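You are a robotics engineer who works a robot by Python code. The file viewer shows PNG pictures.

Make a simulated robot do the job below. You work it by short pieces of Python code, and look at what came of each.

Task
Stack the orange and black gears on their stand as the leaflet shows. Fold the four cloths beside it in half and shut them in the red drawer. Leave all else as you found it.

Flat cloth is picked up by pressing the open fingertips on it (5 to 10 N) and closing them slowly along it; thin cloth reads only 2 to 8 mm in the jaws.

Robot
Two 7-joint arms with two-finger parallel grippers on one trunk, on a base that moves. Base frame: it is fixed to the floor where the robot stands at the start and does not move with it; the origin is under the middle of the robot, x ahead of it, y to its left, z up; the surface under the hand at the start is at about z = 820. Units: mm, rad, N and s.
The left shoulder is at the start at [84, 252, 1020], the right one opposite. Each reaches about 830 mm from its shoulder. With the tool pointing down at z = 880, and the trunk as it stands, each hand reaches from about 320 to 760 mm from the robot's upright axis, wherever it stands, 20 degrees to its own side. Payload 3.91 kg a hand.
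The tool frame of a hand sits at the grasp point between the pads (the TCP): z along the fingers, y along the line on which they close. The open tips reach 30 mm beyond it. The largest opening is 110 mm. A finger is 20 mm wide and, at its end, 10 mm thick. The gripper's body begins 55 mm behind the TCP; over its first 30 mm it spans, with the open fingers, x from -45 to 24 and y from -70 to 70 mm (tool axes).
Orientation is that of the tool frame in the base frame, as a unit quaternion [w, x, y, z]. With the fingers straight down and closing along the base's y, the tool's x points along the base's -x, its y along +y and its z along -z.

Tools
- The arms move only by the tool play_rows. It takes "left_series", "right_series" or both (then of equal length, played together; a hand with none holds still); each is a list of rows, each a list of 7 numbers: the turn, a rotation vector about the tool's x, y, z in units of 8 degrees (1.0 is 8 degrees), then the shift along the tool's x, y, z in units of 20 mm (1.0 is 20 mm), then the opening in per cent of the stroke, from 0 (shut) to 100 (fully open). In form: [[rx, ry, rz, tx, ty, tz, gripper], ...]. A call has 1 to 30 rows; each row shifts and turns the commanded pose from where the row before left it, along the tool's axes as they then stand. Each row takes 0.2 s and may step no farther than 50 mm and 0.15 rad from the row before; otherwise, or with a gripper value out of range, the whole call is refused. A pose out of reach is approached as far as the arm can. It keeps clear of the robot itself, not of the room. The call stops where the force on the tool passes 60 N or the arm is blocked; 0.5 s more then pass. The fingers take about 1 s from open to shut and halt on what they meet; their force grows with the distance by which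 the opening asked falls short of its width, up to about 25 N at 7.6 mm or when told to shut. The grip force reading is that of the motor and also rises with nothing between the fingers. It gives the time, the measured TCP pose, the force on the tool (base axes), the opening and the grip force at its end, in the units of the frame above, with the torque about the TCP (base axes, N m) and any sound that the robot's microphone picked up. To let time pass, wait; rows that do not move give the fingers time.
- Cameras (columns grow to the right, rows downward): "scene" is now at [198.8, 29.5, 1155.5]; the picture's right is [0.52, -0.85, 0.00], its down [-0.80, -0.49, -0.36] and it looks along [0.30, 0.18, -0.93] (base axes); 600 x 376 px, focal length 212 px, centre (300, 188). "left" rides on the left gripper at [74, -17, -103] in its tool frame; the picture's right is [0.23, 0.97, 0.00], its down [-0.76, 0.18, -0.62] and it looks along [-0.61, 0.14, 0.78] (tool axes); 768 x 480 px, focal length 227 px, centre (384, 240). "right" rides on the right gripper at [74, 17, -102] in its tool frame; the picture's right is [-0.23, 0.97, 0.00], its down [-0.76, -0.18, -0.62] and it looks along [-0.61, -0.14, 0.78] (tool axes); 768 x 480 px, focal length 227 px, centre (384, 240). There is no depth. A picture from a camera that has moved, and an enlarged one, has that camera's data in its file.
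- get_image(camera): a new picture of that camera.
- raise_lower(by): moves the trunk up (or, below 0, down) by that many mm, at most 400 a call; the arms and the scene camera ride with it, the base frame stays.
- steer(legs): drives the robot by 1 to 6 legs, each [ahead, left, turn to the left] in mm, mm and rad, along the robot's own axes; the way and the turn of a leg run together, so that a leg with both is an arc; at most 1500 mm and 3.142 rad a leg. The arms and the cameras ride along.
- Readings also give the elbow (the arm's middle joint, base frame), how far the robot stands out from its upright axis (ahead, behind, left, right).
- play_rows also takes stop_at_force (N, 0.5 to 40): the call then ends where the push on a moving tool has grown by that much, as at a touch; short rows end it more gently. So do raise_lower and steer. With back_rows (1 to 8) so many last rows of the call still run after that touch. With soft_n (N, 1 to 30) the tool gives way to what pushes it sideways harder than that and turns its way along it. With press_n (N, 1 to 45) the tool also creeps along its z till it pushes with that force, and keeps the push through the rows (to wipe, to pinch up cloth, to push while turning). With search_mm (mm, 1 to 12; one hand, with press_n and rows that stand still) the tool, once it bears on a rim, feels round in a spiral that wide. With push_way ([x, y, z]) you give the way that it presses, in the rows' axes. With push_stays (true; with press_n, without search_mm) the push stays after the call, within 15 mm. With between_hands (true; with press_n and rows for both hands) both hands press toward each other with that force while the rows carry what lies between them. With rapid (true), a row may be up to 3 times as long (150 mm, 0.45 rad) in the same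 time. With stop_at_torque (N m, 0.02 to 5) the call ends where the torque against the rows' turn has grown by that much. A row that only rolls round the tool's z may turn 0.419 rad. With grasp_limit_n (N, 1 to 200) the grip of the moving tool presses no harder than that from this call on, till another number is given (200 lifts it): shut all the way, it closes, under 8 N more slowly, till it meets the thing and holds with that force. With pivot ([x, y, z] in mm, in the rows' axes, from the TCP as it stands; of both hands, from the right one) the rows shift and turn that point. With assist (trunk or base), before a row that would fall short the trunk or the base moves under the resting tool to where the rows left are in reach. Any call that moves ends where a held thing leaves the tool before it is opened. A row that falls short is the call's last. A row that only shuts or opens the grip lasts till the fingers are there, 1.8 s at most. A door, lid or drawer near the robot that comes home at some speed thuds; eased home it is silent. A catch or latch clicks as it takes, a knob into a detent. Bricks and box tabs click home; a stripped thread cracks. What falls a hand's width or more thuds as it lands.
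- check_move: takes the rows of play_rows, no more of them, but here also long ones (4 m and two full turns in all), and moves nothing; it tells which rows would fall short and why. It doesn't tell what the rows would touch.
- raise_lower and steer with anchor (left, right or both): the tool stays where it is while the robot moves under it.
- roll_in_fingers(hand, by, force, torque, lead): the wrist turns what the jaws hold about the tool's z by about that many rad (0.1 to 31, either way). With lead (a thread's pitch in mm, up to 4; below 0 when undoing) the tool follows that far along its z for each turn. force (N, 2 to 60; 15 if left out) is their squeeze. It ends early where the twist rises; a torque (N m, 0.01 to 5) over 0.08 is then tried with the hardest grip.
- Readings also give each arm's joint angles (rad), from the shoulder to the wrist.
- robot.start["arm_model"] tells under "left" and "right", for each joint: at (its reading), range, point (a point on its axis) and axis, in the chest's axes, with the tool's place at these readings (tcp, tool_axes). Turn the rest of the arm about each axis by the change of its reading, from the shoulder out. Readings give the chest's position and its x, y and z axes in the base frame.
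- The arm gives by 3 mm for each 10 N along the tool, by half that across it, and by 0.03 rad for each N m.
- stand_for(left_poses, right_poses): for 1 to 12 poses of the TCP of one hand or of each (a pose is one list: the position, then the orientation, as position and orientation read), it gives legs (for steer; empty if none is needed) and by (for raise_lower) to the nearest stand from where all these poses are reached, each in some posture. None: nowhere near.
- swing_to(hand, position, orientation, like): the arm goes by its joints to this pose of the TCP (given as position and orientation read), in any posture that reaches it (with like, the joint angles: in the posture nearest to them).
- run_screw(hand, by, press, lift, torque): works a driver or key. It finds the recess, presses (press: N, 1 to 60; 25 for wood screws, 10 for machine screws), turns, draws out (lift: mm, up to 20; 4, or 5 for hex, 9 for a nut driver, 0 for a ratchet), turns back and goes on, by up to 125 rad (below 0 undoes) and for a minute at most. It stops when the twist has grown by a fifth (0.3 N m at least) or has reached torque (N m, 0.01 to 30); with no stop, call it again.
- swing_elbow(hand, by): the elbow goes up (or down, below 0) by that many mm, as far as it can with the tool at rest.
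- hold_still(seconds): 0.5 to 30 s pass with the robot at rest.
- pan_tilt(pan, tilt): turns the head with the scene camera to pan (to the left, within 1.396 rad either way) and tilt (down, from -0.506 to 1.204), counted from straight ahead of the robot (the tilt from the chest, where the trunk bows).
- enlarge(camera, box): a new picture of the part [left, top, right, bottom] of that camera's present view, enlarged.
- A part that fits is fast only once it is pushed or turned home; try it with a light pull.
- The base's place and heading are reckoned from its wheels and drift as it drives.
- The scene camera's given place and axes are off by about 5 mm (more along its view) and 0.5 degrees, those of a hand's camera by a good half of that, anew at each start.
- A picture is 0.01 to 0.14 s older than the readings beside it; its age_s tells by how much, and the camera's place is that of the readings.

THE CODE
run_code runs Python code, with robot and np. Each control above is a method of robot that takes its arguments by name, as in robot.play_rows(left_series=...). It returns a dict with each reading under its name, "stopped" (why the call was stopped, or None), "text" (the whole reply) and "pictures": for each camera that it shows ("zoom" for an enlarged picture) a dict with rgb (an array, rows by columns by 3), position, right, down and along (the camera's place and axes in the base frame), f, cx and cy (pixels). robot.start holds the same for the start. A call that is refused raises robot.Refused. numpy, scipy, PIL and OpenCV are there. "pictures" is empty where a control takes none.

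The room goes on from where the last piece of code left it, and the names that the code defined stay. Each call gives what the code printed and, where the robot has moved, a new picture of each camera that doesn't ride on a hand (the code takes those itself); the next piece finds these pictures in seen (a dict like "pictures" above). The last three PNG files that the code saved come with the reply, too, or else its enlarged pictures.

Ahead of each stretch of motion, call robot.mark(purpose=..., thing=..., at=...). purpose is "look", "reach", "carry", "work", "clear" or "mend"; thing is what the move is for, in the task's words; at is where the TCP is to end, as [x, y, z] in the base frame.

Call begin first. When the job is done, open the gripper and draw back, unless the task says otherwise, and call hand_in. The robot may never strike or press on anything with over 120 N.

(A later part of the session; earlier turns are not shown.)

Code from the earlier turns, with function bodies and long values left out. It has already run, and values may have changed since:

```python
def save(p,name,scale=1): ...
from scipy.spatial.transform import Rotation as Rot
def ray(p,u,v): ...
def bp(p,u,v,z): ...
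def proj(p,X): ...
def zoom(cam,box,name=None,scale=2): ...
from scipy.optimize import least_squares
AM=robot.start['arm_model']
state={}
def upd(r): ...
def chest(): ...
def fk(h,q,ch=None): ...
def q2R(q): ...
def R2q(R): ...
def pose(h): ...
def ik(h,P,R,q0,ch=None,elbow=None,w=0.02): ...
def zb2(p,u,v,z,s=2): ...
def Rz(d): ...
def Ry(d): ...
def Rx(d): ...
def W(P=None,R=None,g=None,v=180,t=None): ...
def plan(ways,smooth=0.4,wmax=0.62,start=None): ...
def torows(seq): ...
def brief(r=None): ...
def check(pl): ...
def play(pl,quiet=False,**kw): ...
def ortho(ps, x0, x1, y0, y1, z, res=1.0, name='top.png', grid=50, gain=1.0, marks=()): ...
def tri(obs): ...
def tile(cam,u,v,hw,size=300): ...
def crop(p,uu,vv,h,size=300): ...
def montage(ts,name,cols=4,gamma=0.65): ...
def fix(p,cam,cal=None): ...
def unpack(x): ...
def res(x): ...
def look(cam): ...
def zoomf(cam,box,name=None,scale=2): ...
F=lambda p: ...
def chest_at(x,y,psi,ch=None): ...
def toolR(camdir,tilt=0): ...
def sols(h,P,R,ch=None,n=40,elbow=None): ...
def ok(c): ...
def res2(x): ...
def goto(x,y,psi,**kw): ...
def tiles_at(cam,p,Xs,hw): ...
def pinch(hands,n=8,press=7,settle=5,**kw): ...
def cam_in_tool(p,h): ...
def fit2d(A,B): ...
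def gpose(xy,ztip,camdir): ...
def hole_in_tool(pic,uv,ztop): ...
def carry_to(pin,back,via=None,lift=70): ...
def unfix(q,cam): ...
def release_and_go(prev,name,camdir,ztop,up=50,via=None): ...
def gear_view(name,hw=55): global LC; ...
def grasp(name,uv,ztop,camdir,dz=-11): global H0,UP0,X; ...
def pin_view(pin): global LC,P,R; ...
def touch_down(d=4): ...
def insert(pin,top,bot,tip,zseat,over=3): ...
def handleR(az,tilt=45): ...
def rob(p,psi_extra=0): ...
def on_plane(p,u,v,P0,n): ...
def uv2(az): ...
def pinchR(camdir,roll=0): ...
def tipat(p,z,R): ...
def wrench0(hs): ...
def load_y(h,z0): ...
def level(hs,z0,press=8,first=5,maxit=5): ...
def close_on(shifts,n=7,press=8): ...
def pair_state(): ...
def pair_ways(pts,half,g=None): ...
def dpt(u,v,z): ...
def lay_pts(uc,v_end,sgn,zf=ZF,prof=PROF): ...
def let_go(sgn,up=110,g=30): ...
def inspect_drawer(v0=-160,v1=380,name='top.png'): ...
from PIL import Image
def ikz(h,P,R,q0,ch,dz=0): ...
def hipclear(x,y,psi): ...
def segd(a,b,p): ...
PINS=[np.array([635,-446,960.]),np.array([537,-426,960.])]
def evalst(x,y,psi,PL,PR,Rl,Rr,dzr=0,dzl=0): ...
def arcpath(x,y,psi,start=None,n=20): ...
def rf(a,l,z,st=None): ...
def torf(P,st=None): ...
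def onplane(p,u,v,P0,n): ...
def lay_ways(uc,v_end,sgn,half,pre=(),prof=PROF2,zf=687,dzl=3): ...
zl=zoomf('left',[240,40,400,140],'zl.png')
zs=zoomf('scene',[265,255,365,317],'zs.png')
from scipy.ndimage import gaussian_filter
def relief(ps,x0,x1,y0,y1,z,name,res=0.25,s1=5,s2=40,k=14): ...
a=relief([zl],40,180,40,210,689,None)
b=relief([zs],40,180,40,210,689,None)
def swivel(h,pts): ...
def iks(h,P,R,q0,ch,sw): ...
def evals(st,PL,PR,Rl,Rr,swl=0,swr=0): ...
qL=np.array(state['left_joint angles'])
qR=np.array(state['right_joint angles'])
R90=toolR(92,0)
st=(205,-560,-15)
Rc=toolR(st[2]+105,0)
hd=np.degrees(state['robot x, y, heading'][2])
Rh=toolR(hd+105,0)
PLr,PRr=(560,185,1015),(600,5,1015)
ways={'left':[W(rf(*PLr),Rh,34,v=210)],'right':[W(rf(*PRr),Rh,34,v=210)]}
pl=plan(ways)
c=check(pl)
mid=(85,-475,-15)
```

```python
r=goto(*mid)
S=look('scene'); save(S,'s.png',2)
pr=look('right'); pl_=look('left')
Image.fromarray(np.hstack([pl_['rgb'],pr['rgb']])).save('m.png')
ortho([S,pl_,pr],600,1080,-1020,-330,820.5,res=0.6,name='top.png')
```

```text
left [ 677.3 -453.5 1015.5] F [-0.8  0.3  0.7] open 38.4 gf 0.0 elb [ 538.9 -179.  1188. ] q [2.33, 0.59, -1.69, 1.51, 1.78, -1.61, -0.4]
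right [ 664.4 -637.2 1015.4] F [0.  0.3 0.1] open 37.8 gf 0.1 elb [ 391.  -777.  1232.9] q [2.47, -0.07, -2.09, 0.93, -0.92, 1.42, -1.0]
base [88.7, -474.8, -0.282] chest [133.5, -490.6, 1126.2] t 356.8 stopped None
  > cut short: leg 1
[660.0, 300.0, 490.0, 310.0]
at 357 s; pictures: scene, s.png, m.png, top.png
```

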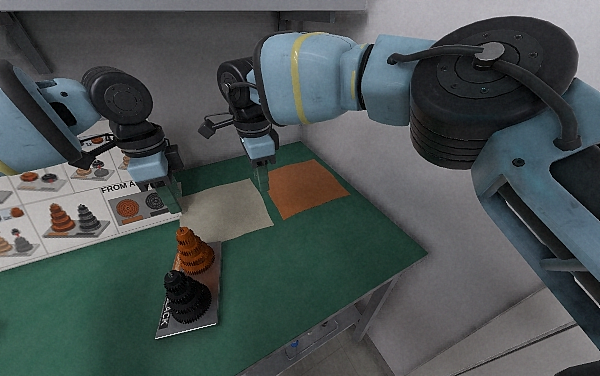

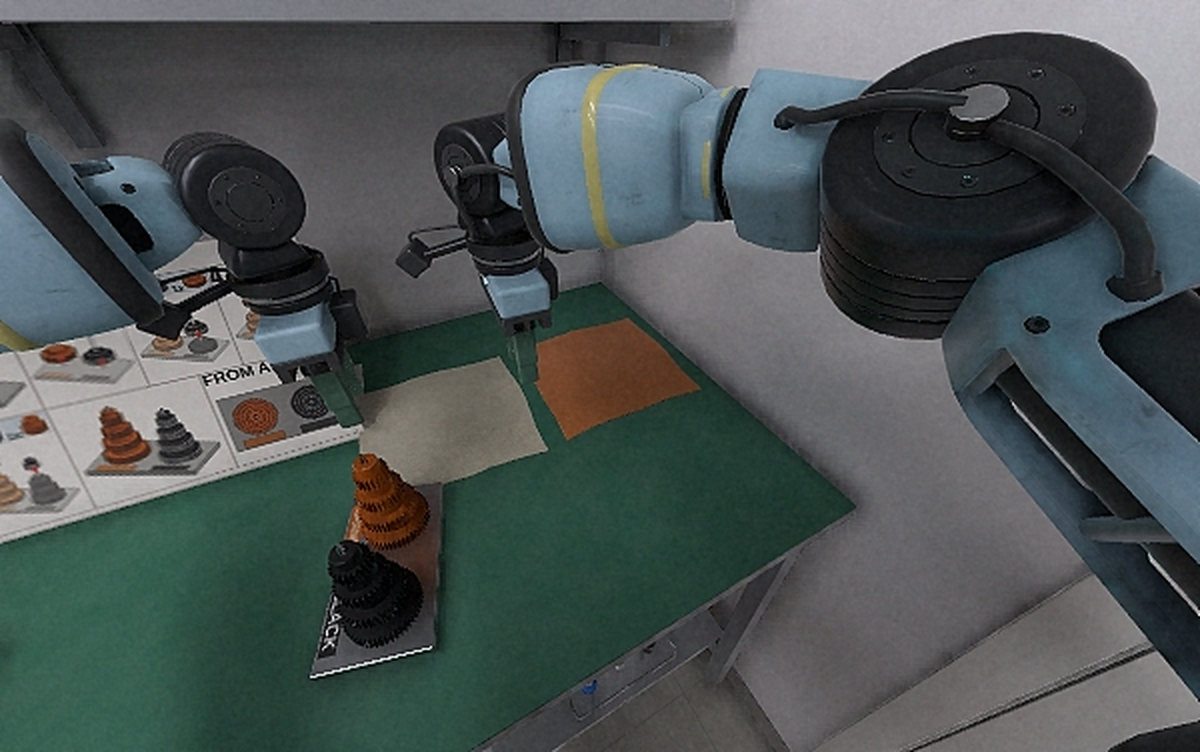

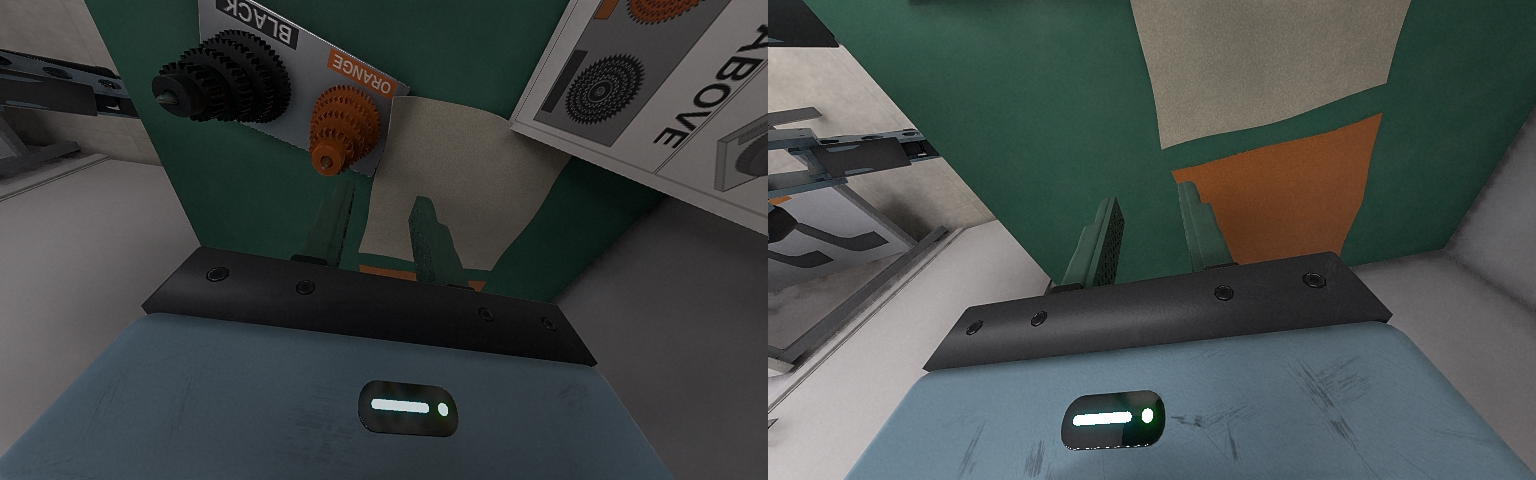

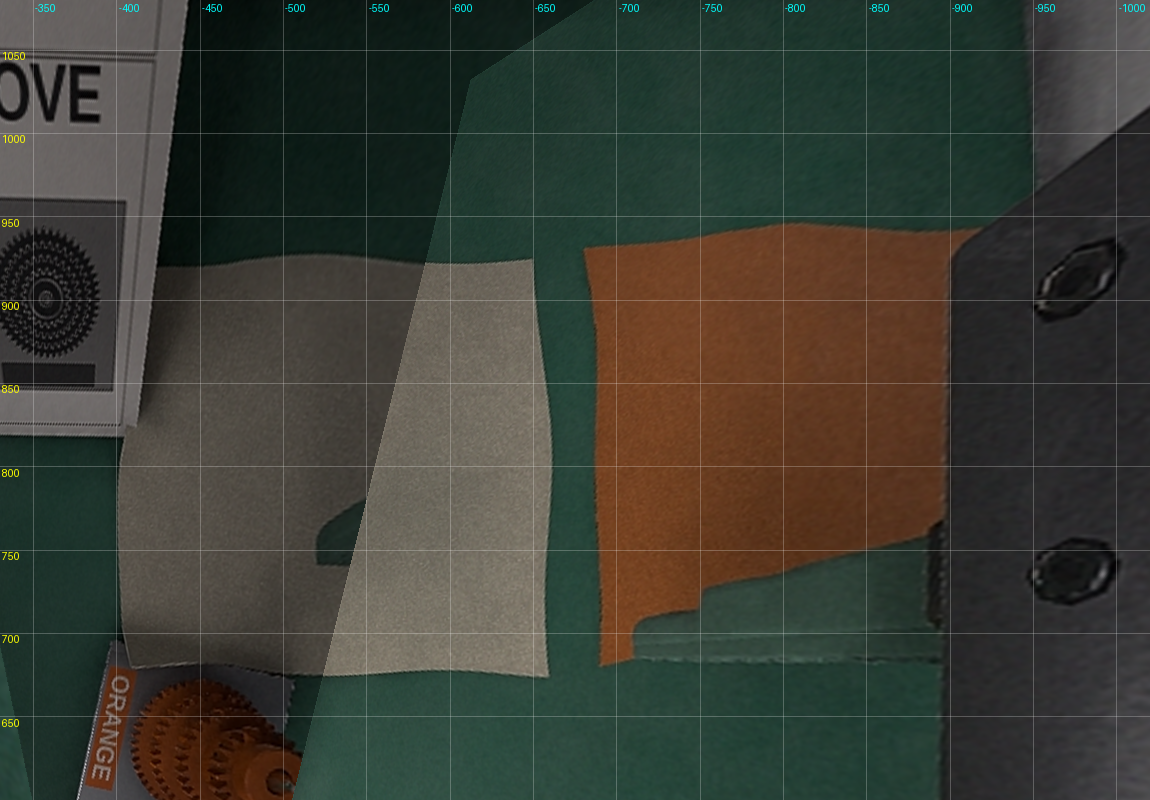

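```python
zs=zoomf('scene',[240,130,400,230],'z.png')
ortho([S,zs],640,1000,-1010,-640,820.5,res=0.4,gain=1.4,name='top.png')
zw=zoomf('scene',[300,270,470,376],'z2.png')
ortho([S,zw],100,650,-1150,-600,0,res=0.7,gain=1.5,name='top2.png')
import os; os.remove('z2.png'); os.remove('z.png')
zb=zoomf('scene',[0,0,400,120],'zb.png')
```

```text
at 357 s; pictures: top.png, top2.png, zb.png
```

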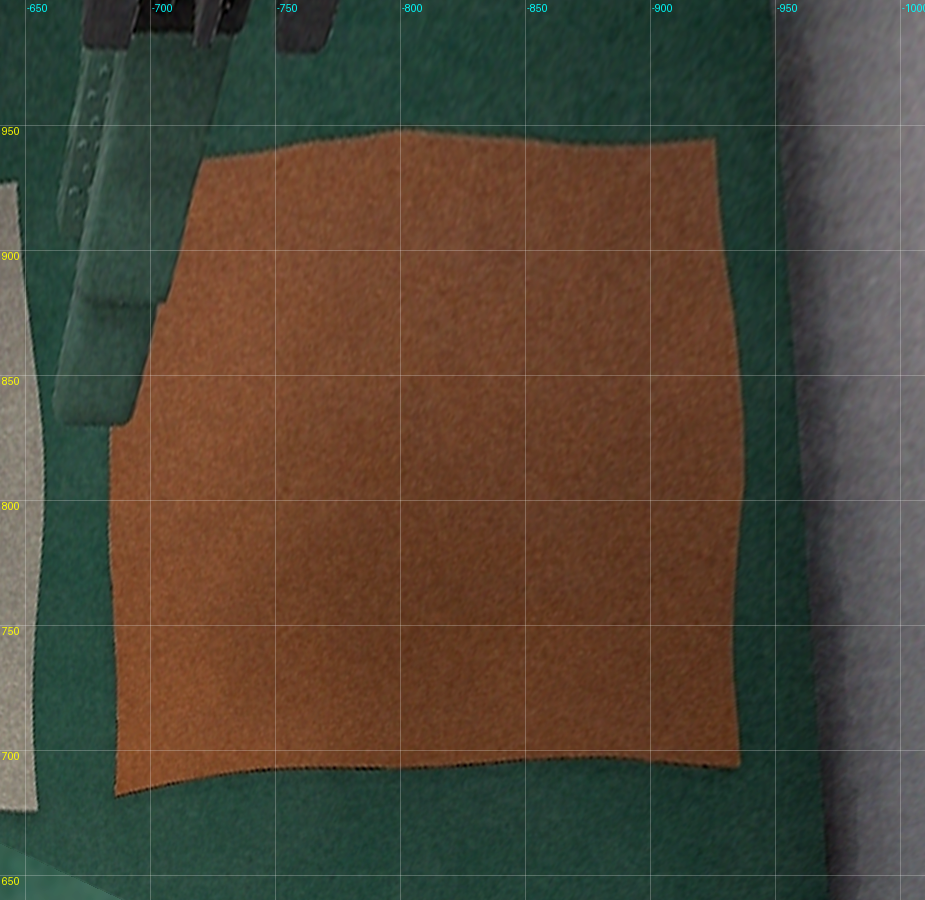

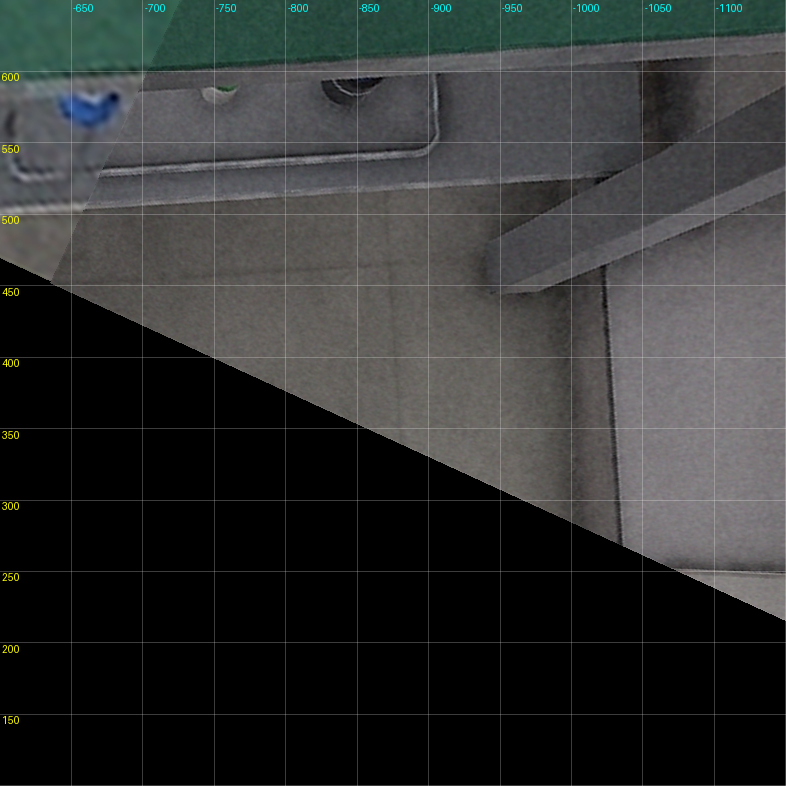

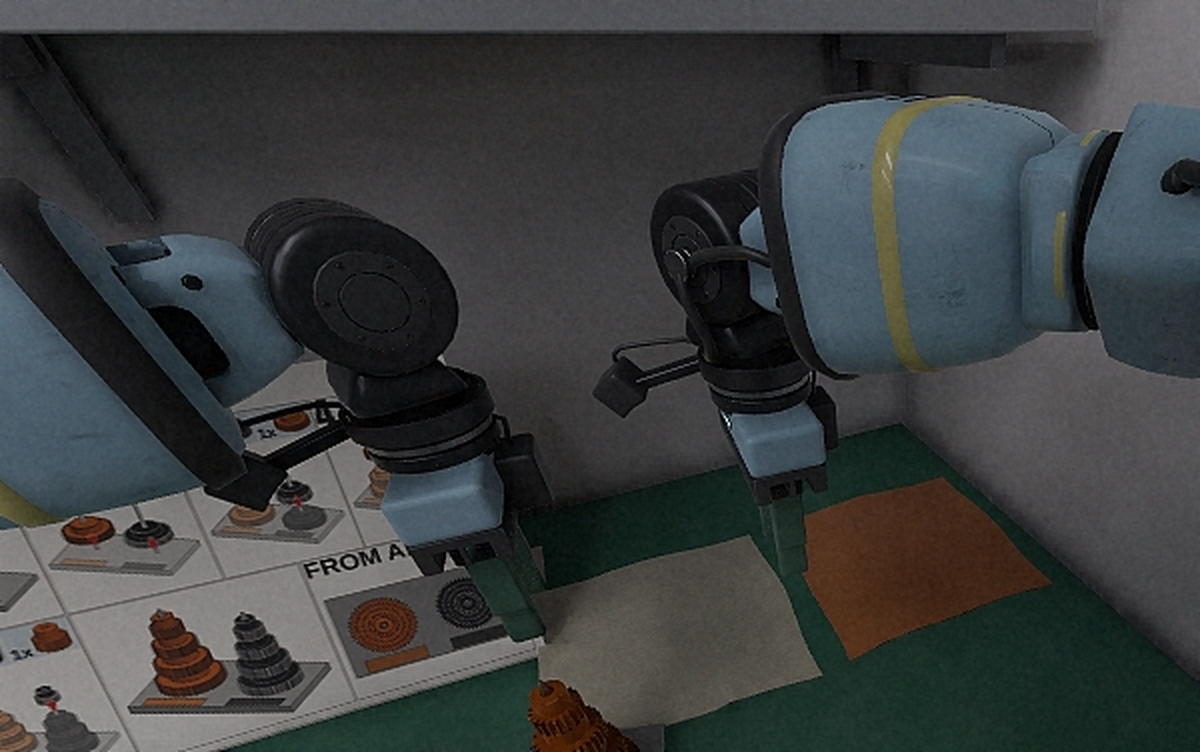

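```python
qL=np.array(state['left_joint angles']); qR=np.array(state['right_joint angles'])
pL=np.array([813,-719.]); pR=np.array([819,-895.]); Rp=toolR(92,0)
for st in((212,-540,-17),(215,-530,-17.5),(210,-545,-16),(215,-525,-18)):
    evals(st,(*pL,850),(*pR,848),Rp,Rp,7,38)
    print('   transit: R',rf(*PRr,st).round(),'L',rf(*PLr,st).round())
```

```text
(212, -540, -17): hip 126 knee x 421
   left err 0.0 d 618 sw 7 elb [ 648. -463. 1087.] pin 129 q [1.99, -0.05, -1.73, 0.75, 1.64, -1.41, -0.44]
   right err 0.0 d 631 sw 38 elb [ 520. -899. 1113.] pin 467 q [2.11, 0.07, -2.25, 0.57, -0.96, 1.27, -1.51]
   transit: R [ 787. -711. 1015.] L [ 802. -527. 1015.]
(215, -530, -17.5): hip 113 knee x 425
   left err 0.0 d 620 sw 7 elb [ 649. -462. 1087.] pin 128 q [1.99, -0.07, -1.73, 0.72, 1.64, -1.41, -0.43]
   right err 0.0 d 632 sw 38 elb [ 519. -892. 1112.] pin 463 q [2.11, 0.07, -2.25, 0.56, -0.96, 1.27, -1.53]
   transit: R [ 789. -706. 1015.] L [ 805. -522. 1015.]
(210, -545, -16): hip 136 knee x 418
   left err 0.0 d 621 sw 7 elb [ 641. -467. 1087.] pin 129 q [1.99, -0.08, -1.73, 0.71, 1.64, -1.41, -0.46]
   right err 0.0 d 628 sw 38 elb [ 521. -908. 1118.] pin 471 q [2.13, 0.1, -2.25, 0.62, -0.97, 1.25, -1.48]
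   transit: R [ 788. -706. 1015.] L [ 799. -522. 1015.]
(215, -525, -18): hip 106 knee x 425
   left err 0.0 d 621 sw 7 elb [ 649. -462. 1087.] pin 128 q [1.99, -0.08, -1.73, 0.71, 1.64, -1.41, -0.43]
   right err 0.0 d 635 sw 38 elb [ 518. -883. 1106.] pin 457 q [2.09, 0.05, -2.24, 0.5, -0.95, 1.29, -1.57]
   transit: R [ 787. -706. 1015.] L [ 805. -522. 1015.]
at 357 s; pictures: none, as the robot has not moved
```

```python
r=goto(214,-535,-16.7,stop_at_force=12)
S=look('scene'); save(S,'s.png',2)
zs=zoomf('scene',[260,140,440,253],'z.png'); os.remove('z.png')
ortho([S,zs],640,1000,-1010,-640,820.5,res=0.4,gain=1.4,name='top.png')
pr=look('right'); pl_=look('left')
ortho([pl_,pr],640,1000,-1010,-640,820.5,res=0.4,gain=1.2,name='top2.png')
```

```text
left [ 802.4 -518.3 1015.6] F [-0.1  0.2  0. ] open 38.4 gf 0.0 elb [ 666.  -242.9 1188. ] q [2.33, 0.59, -1.69, 1.51, 1.78, -1.61, -0.4]
right [ 788.3 -701.8 1015.3] F [-0.1 -0.2 -0.4] open 37.8 gf 0.0 elb [ 514. -840. 1233.] q [2.47, -0.07, -2.09, 0.93, -0.92, 1.42, -1.0]
base [210.4, -535.3, -0.286] chest [258.8, -551.6, 1126.3] t 360.2 stopped None
[660.0, 300.0, 490.0, 310.0]
at 360 s; pictures: scene, s.png, top.png, top2.png
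```

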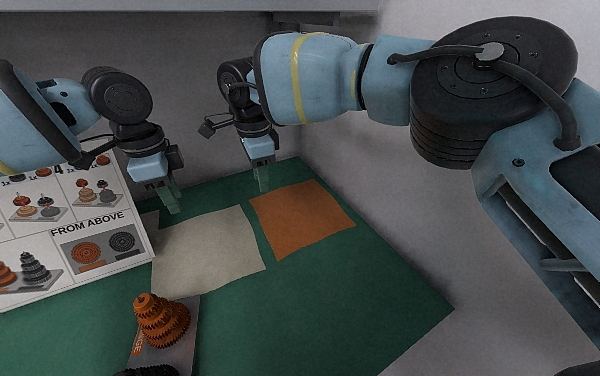

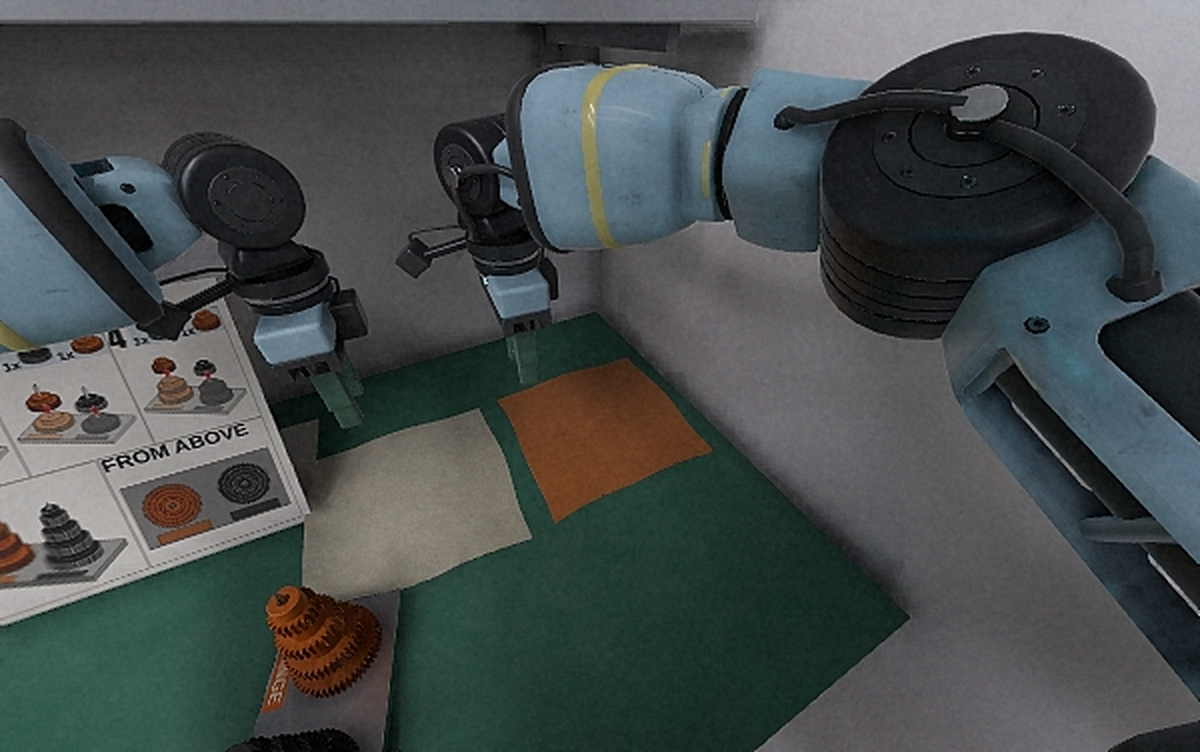

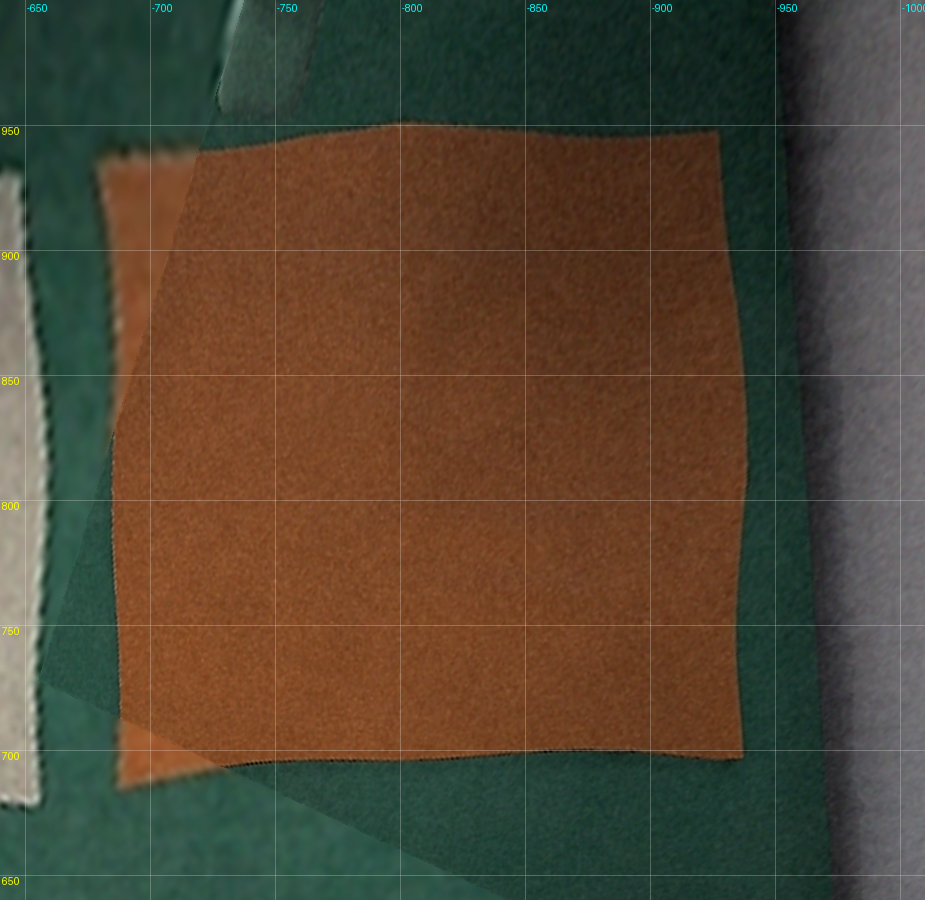

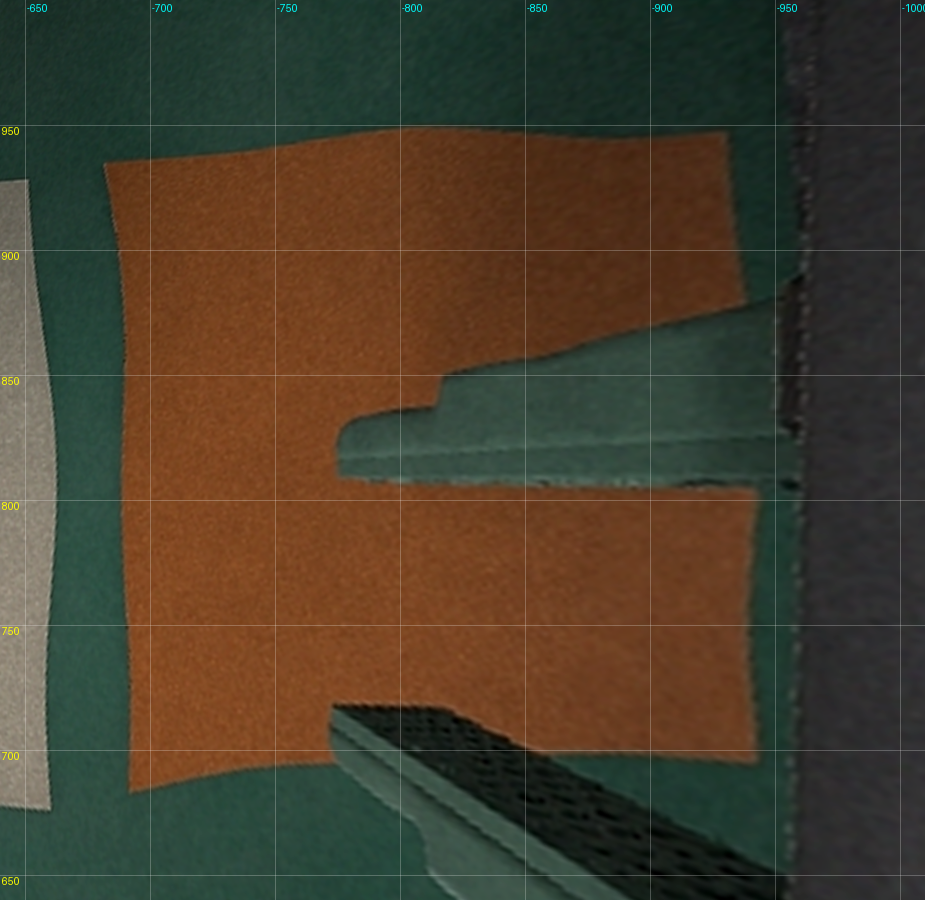

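```python
pL=np.array([808,-722.]); pR=np.array([816,-897.])
az=np.degrees(np.arctan2(*(pL-pR)[::-1])); Rp=toolR(az,0); print(az)
ways={'left':[W((808,-600,955),Rp,34,v=170),W((808,-708,900),Rp,34,v=170),W((*pL,872),Rp,34,v=100)],
      'right':[W((817,-780,955),Rp,34,v=170),W((820,-884,900),Rp,34,v=170),W((*pR,870),Rp,34,v=100)]}
pl=plan(ways); c=check(pl); q=np.array(state['right_joint angles']); ymin=0
for P,R,g in pl['right'][::2]:
    q,e,pts=iks('right',P,R,q,chest(),38); print(P.round(),pts[3].round(),round(e,1),round(np.linalg.norm(pts[5]-pts[1]))); ymin=min(ymin,pts[3][1])
if ok(c) and ymin>-915:
    robot.mark(purpose='reach',thing='orange cloth',at=[816,-897,848])
    r=play(pl)
    pr=look('right'); pl_=look('left')
    ortho([pl_],660,970,-970,-660,820.5,res=0.5,name='top.png',marks=[pL,pR],gain=1.4)
    ortho([pr],660,970,-970,-660,820.5,res=0.5,name='top2.png',marks=[pL,pR],gain=1.4)
```

```text
92.61741336326443
11 rows; every row is in reach
[ 788. -702. 1015.] [ 514. -840. 1234.] 0.0 599
[ 797. -725.  997.] [ 517. -849. 1222.] 0.0 602
[ 813. -773.  961.] [ 522. -864. 1196.] 0.0 611
[ 818. -825.  931.] [ 521. -886. 1176.] 0.0 615
[ 819. -875.  902.] [ 519. -904. 1155.] 0.0 621
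[ 817. -895.  874.] [ 517. -911. 1138.] 0.0 623
left [ 808.  -722.9  872.2] F [ 0.1 -0.1  0.2] open 38.4 gf 0.0 elb [ 647.  -462.1 1099. ] q [2.02, -0.07, -1.72, 0.76, 1.64, -1.44, -0.41]
right [ 816.3 -897.3  870. ] F [ 0.   0.  -0.4] open 37.8 gf 0.1 elb [ 516. -917. 1130.] q [2.15, 0.15, -2.15, 0.69, -1.07, 1.29, -1.46]
base [210.5, -535.4, -0.286] chest [258.9, -551.9, 1127.2] t 362.8 stopped None
  > left joints allow a turn about the tool's z of: [2.443, -3.316]
  > right joints allow a turn about the tool's z of: [4.538, -1.571]
at 363 s; pictures: scene, top.png, top2.png
```

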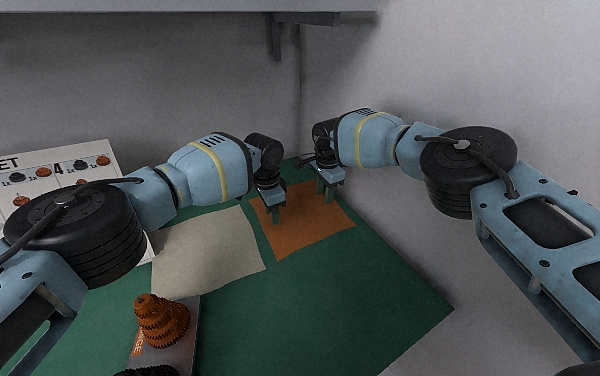

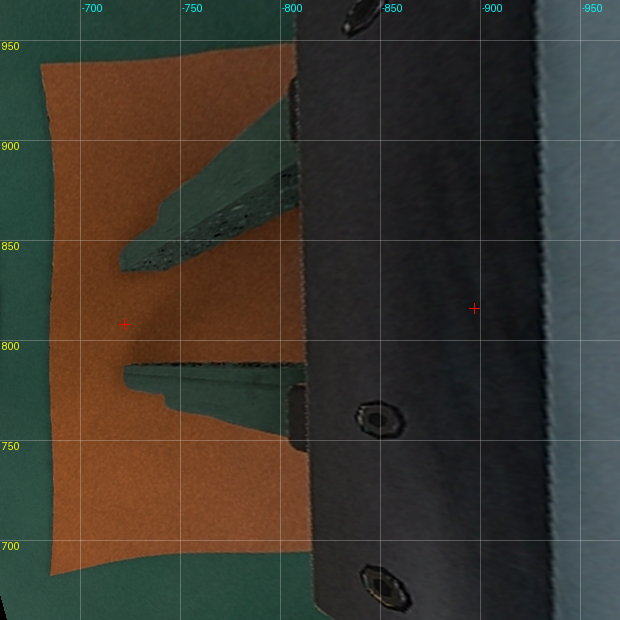

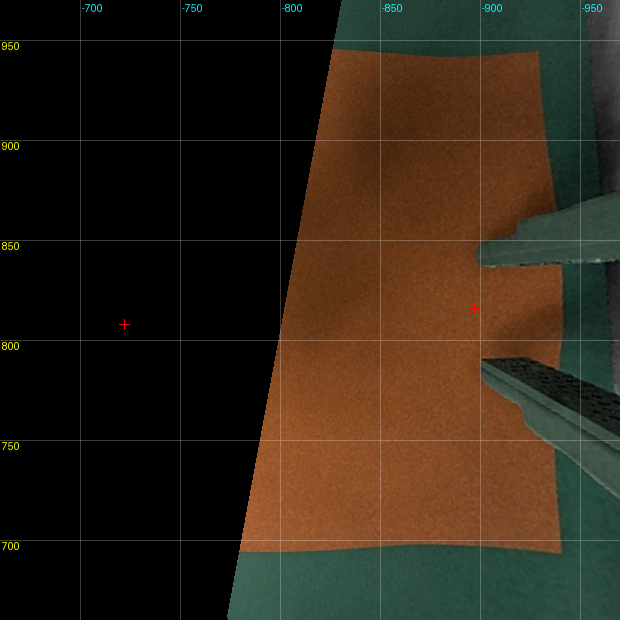

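```python
z0=wrench0(['left','right'])
r=play(plan({'left':[W((807.5,-721,857),Rp,34,v=60)],'right':[W((816.5,-896,852),Rp,34,v=60)]},smooth=0.2),quiet=True)
ok_,tot=level(['left','right'],z0,press=8,first=4)
print(ok_,tot); brief()
```

```text
0 left load at 0.74 Fz 7.8 z 851.7 roll so far 0.0
0 right load at -1.09 Fz 8.5 z 846.4 roll so far 0.0
1 left load at -0.37 Fz 7.1 z 851.7 roll so far -0.009
1 right load at 1.04 Fz 8.0 z 846.5 roll so far 0.018
2 left load at -0.39 Fz 8.8 z 851.7 roll so far -0.009
2 right load at -0.04 Fz 9.4 z 846.5 roll so far 0.009
True {'left': -0.009, 'right': 0.009}
left [ 807.  -720.9  851.7] F [ 1.3 -0.4  9. ] open 37.2 gf 0.2 elb [ 647.1 -460.9 1091. ] q [2.01, -0.07, -1.76, 0.76, 1.66, -1.4, -0.4]
right [ 817.1 -896.1  846.5] F [-1.6 -0.4  9. ] open 37.8 gf 0.1 elb [ 520.9 -905.9 1109. ] q [2.09, 0.11, -2.14, 0.6, -1.07, 1.29, -1.5]
base [210.6, -535.4, -0.286] chest [257.7, -551.5, 1125.7] t 367.2 stopped None
at 367 s; pictures: scene
```

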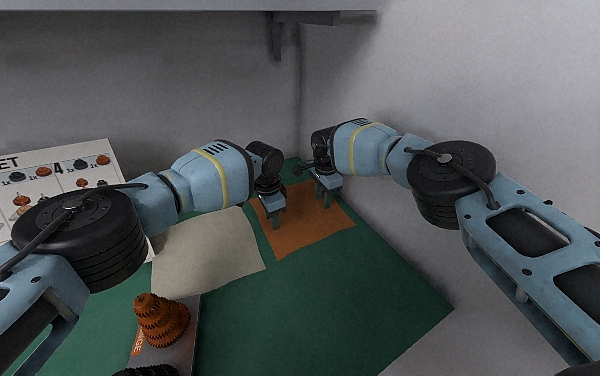

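```python
robot.mark(purpose='work',thing='orange cloth',at=[817,-896,846])
r=close_on({'left':0,'right':0},n=6,press=8)
pr=look('right'); pl_=look('left')
Image.fromarray(np.hstack([pl_['rgb'],pr['rgb']])).save('m.png')
zs=zoomf('scene',[230,160,390,260],'z.png')
```

```text
left [ 807.3 -720.8  851.7] F [-1.  -1.2  6.5] open 6.2 gf 2.7 elb [ 648.  -460.  1089.9] q [2.01, -0.07, -1.76, 0.77, 1.65, -1.4, -0.39]
right [ 817.3 -895.7  846.5] F [-0.9  0.9  8.8] open 7.0 gf 2.9 elb [ 520.  -905.7 1108.9] q [2.1, 0.12, -2.14, 0.61, -1.07, 1.29, -1.5]
base [210.6, -535.4, -0.286] chest [257.9, -551.6, 1125.7] t 374.5 stopped None
  > left_mean force: [-0.75, -0.28, 7.89]
  > right_mean force: [-0.41, 0.21, 7.98]
  > left joints allow a turn about the tool's z of: [2.618, -3.316]
  > right joints allow a turn about the tool's z of: [4.538, -1.571]
at 375 s; pictures: scene, m.png, z.png
```

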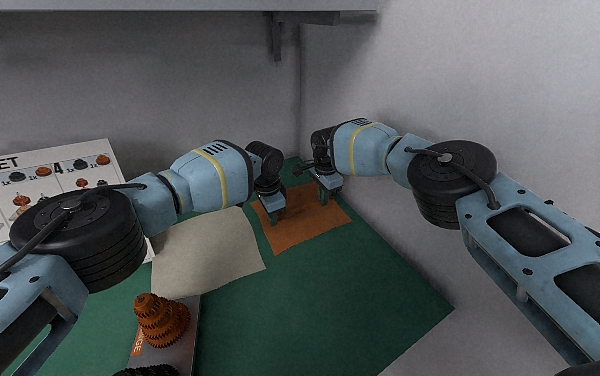

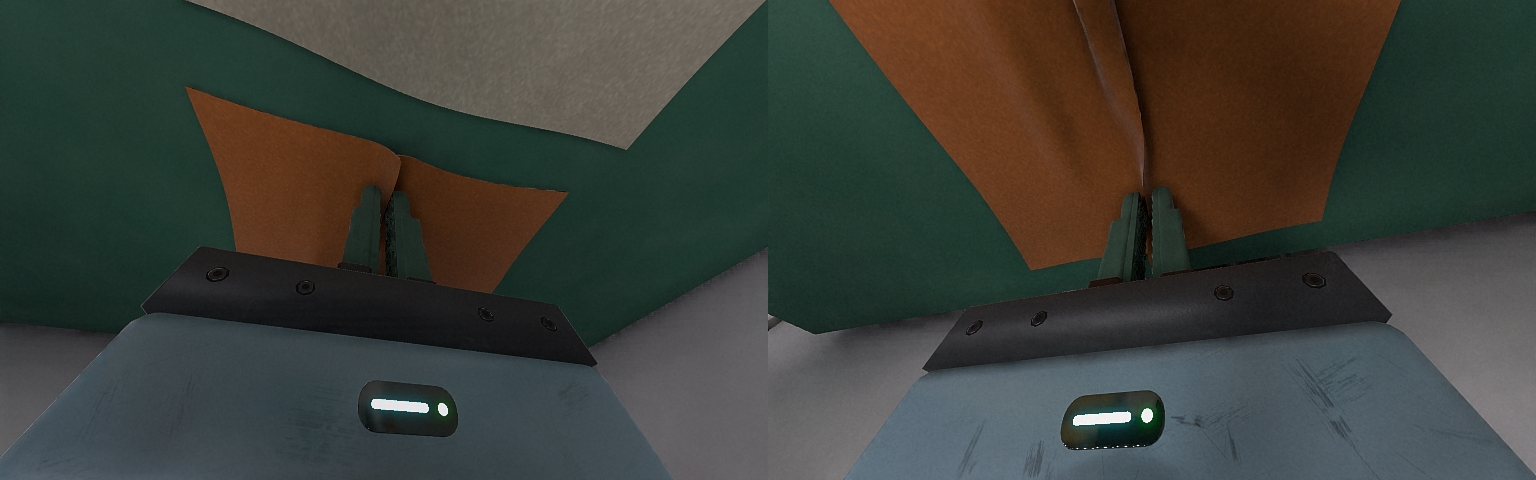

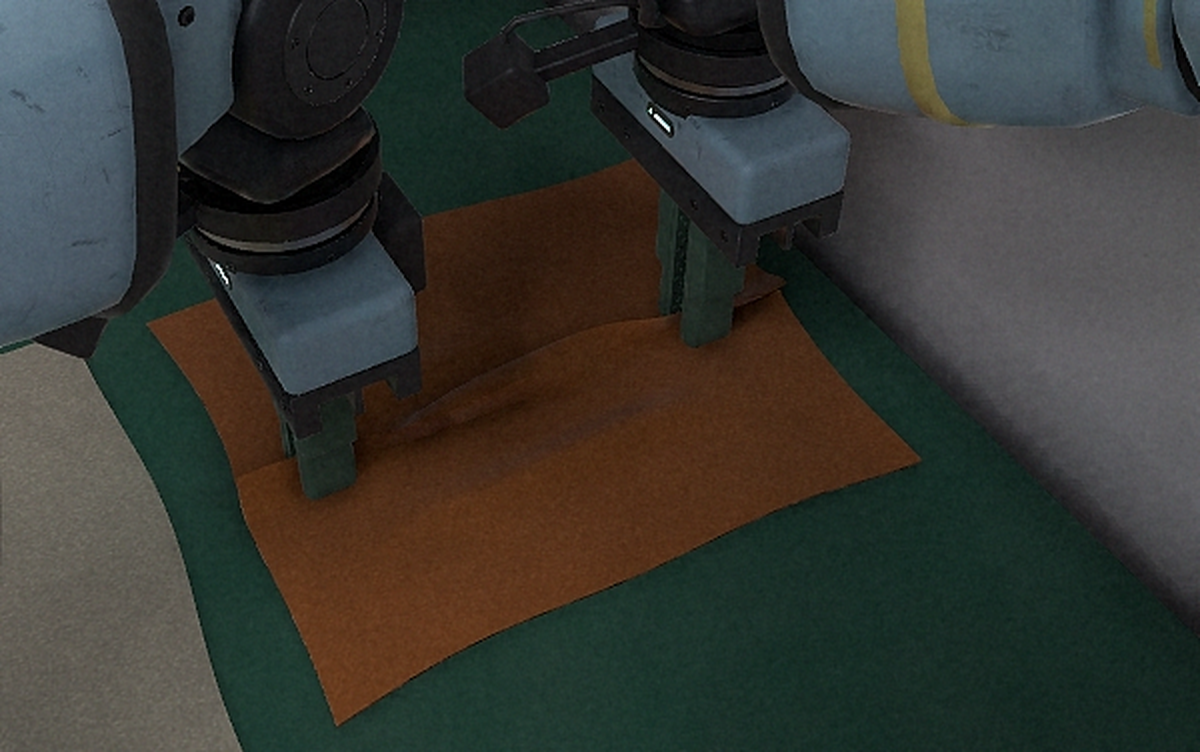

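```python
c0,az0,half=pair_state(); c0[2]=849; print(c0,az0,half)
hd=np.degrees(state['robot x, y, heading'][2])
cc=rf(623,-4,1003)
robot.mark(purpose='carry',thing='orange cloth',at=[280,85,728])
ways=pair_ways([(c0,az0,45),(c0+[0,2,18],az0,45),(c0+[1,22,125],az0,125),(cc,hd+102,150)],half,g=0)
for h in ways: ways[h][0]=W(t=0.4,g=0)
pl=plan(ways); c=check(pl); q=np.array(state['right_joint angles']); ymin=0
for P,R,g in pl['right'][::2]:
    q,e,pts=iks('right',P,R,q,chest(),31); ymin=min(ymin,pts[3][1])
print(ymin)
if ok(c) and ymin>-922:
    r=play(pl)
    zs=zoomf('scene',[170,130,350,243],'z.png')
    pr=look('right'); pl_=look('left')
    Image.fromarray(np.hstack([pl_['rgb'],pr['rgb']])).save('m.png')
```

```text
[ 812.3 -808.2  849. ] 93.2723537793911 87.5928221945155
14 rows; every row is in reach
-913.4121325960143
left [ 815.8 -627.8  999.3] F [ 0.  -0.4  0.1] open 2.2 gf 25.1 elb [ 675.  -355.1 1172. ] q [2.25, 0.26, -1.65, 1.16, 1.75, -1.61, -0.46]
right [ 800.3 -802.7  998. ] F [-0.4 -0.1 -0.8] open 2.2 gf 25.3 elb [ 508.1 -899.  1213. ] q [2.41, 0.11, -2.07, 0.92, -1.02, 1.44, -1.09]
base [210.5, -535.4, -0.286] chest [259.5, -552.1, 1125.4] t 377.9 stopped None
  > left joints allow a turn about the tool's z of: [2.443, -3.491]
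  > right joints allow a turn about the tool's z of: [4.189, -1.92]
at 378 s; pictures: scene, z.png, m.png
```

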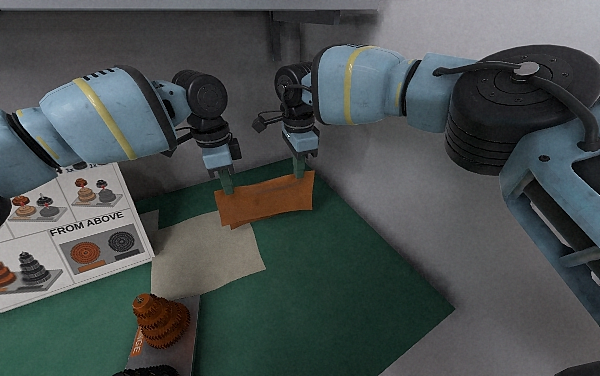

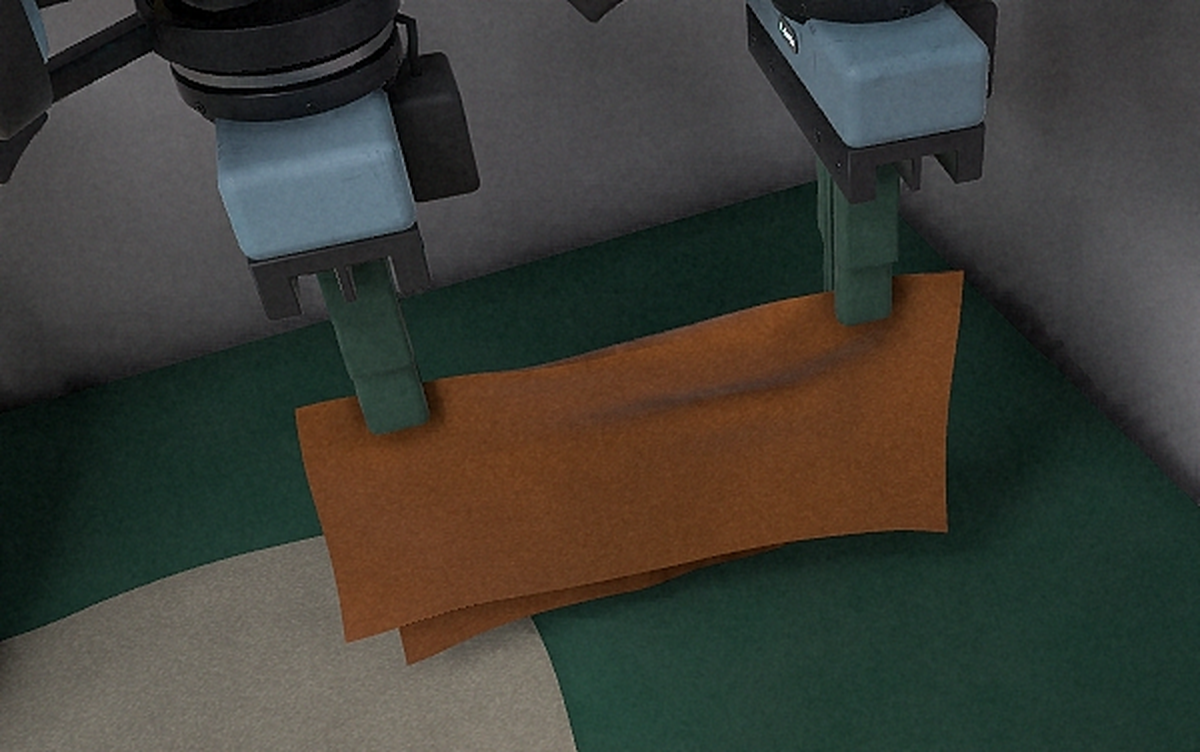

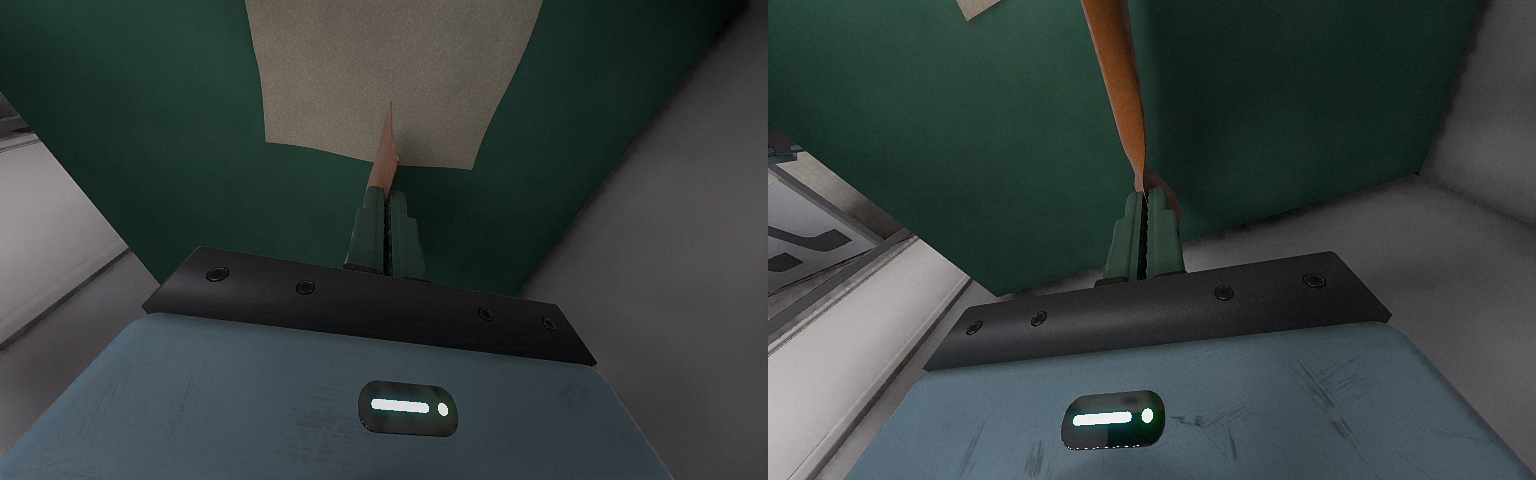

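```python
zl=zoomf('left',[320,80,480,200],'zl.png')
Xn,e1=tri([(zs,347/2,642/2),(pl_,391,101)]); Xf,e2=tri([(zs,408/2,665/2),(pl_,398,153)])
PL_=pose('left')[0]; Rl=pose('left')[1]
print('near corner',(Rl.T@(Xn-PL_)).round(),e1,'far corner',(Rl.T@(Xf-PL_)).round(),e2)
PLr=torf(PL_); PRr=torf(pose('right')[0]); eR=torf(state['right_elbow'])
back=(80,-462,-19)
for s in arcpath(*back,n=4): print(np.round(s),'hip',round(hipclear(*s)),'R',rf(*PRr,s).round(),'L',rf(*PLr,s).round(),'eR',rf(*eR,s).round())
```

```text
near corner [ 45.  -3. 134.] [1.9, 1.9] far corner [ 12.  10. 158.] [15.5, 15.5]
[ 210. -535.  -16.] hip 125 R [ 800. -803.  998.] L [ 816. -628.  999.] eR [ 508. -899. 1213.]
[ 178. -518.  -17.] hip 115 R [ 764. -792.  998.] L [ 782. -617.  999.] eR [ 471. -885. 1213.]
[ 145. -499.  -18.] hip 104 R [ 728. -780.  998.] L [ 748. -606.  999.] eR [ 434. -870. 1213.]
[ 112. -481.  -18.] hip 95 R [ 693. -768.  998.] L [ 714. -594.  999.] eR [ 397. -854. 1213.]
[  80. -462.  -19.] hip 85 R [ 657. -756.  998.] L [ 680. -582.  999.] eR [ 361. -839. 1213.]
at 378 s; pictures: zl.png
```

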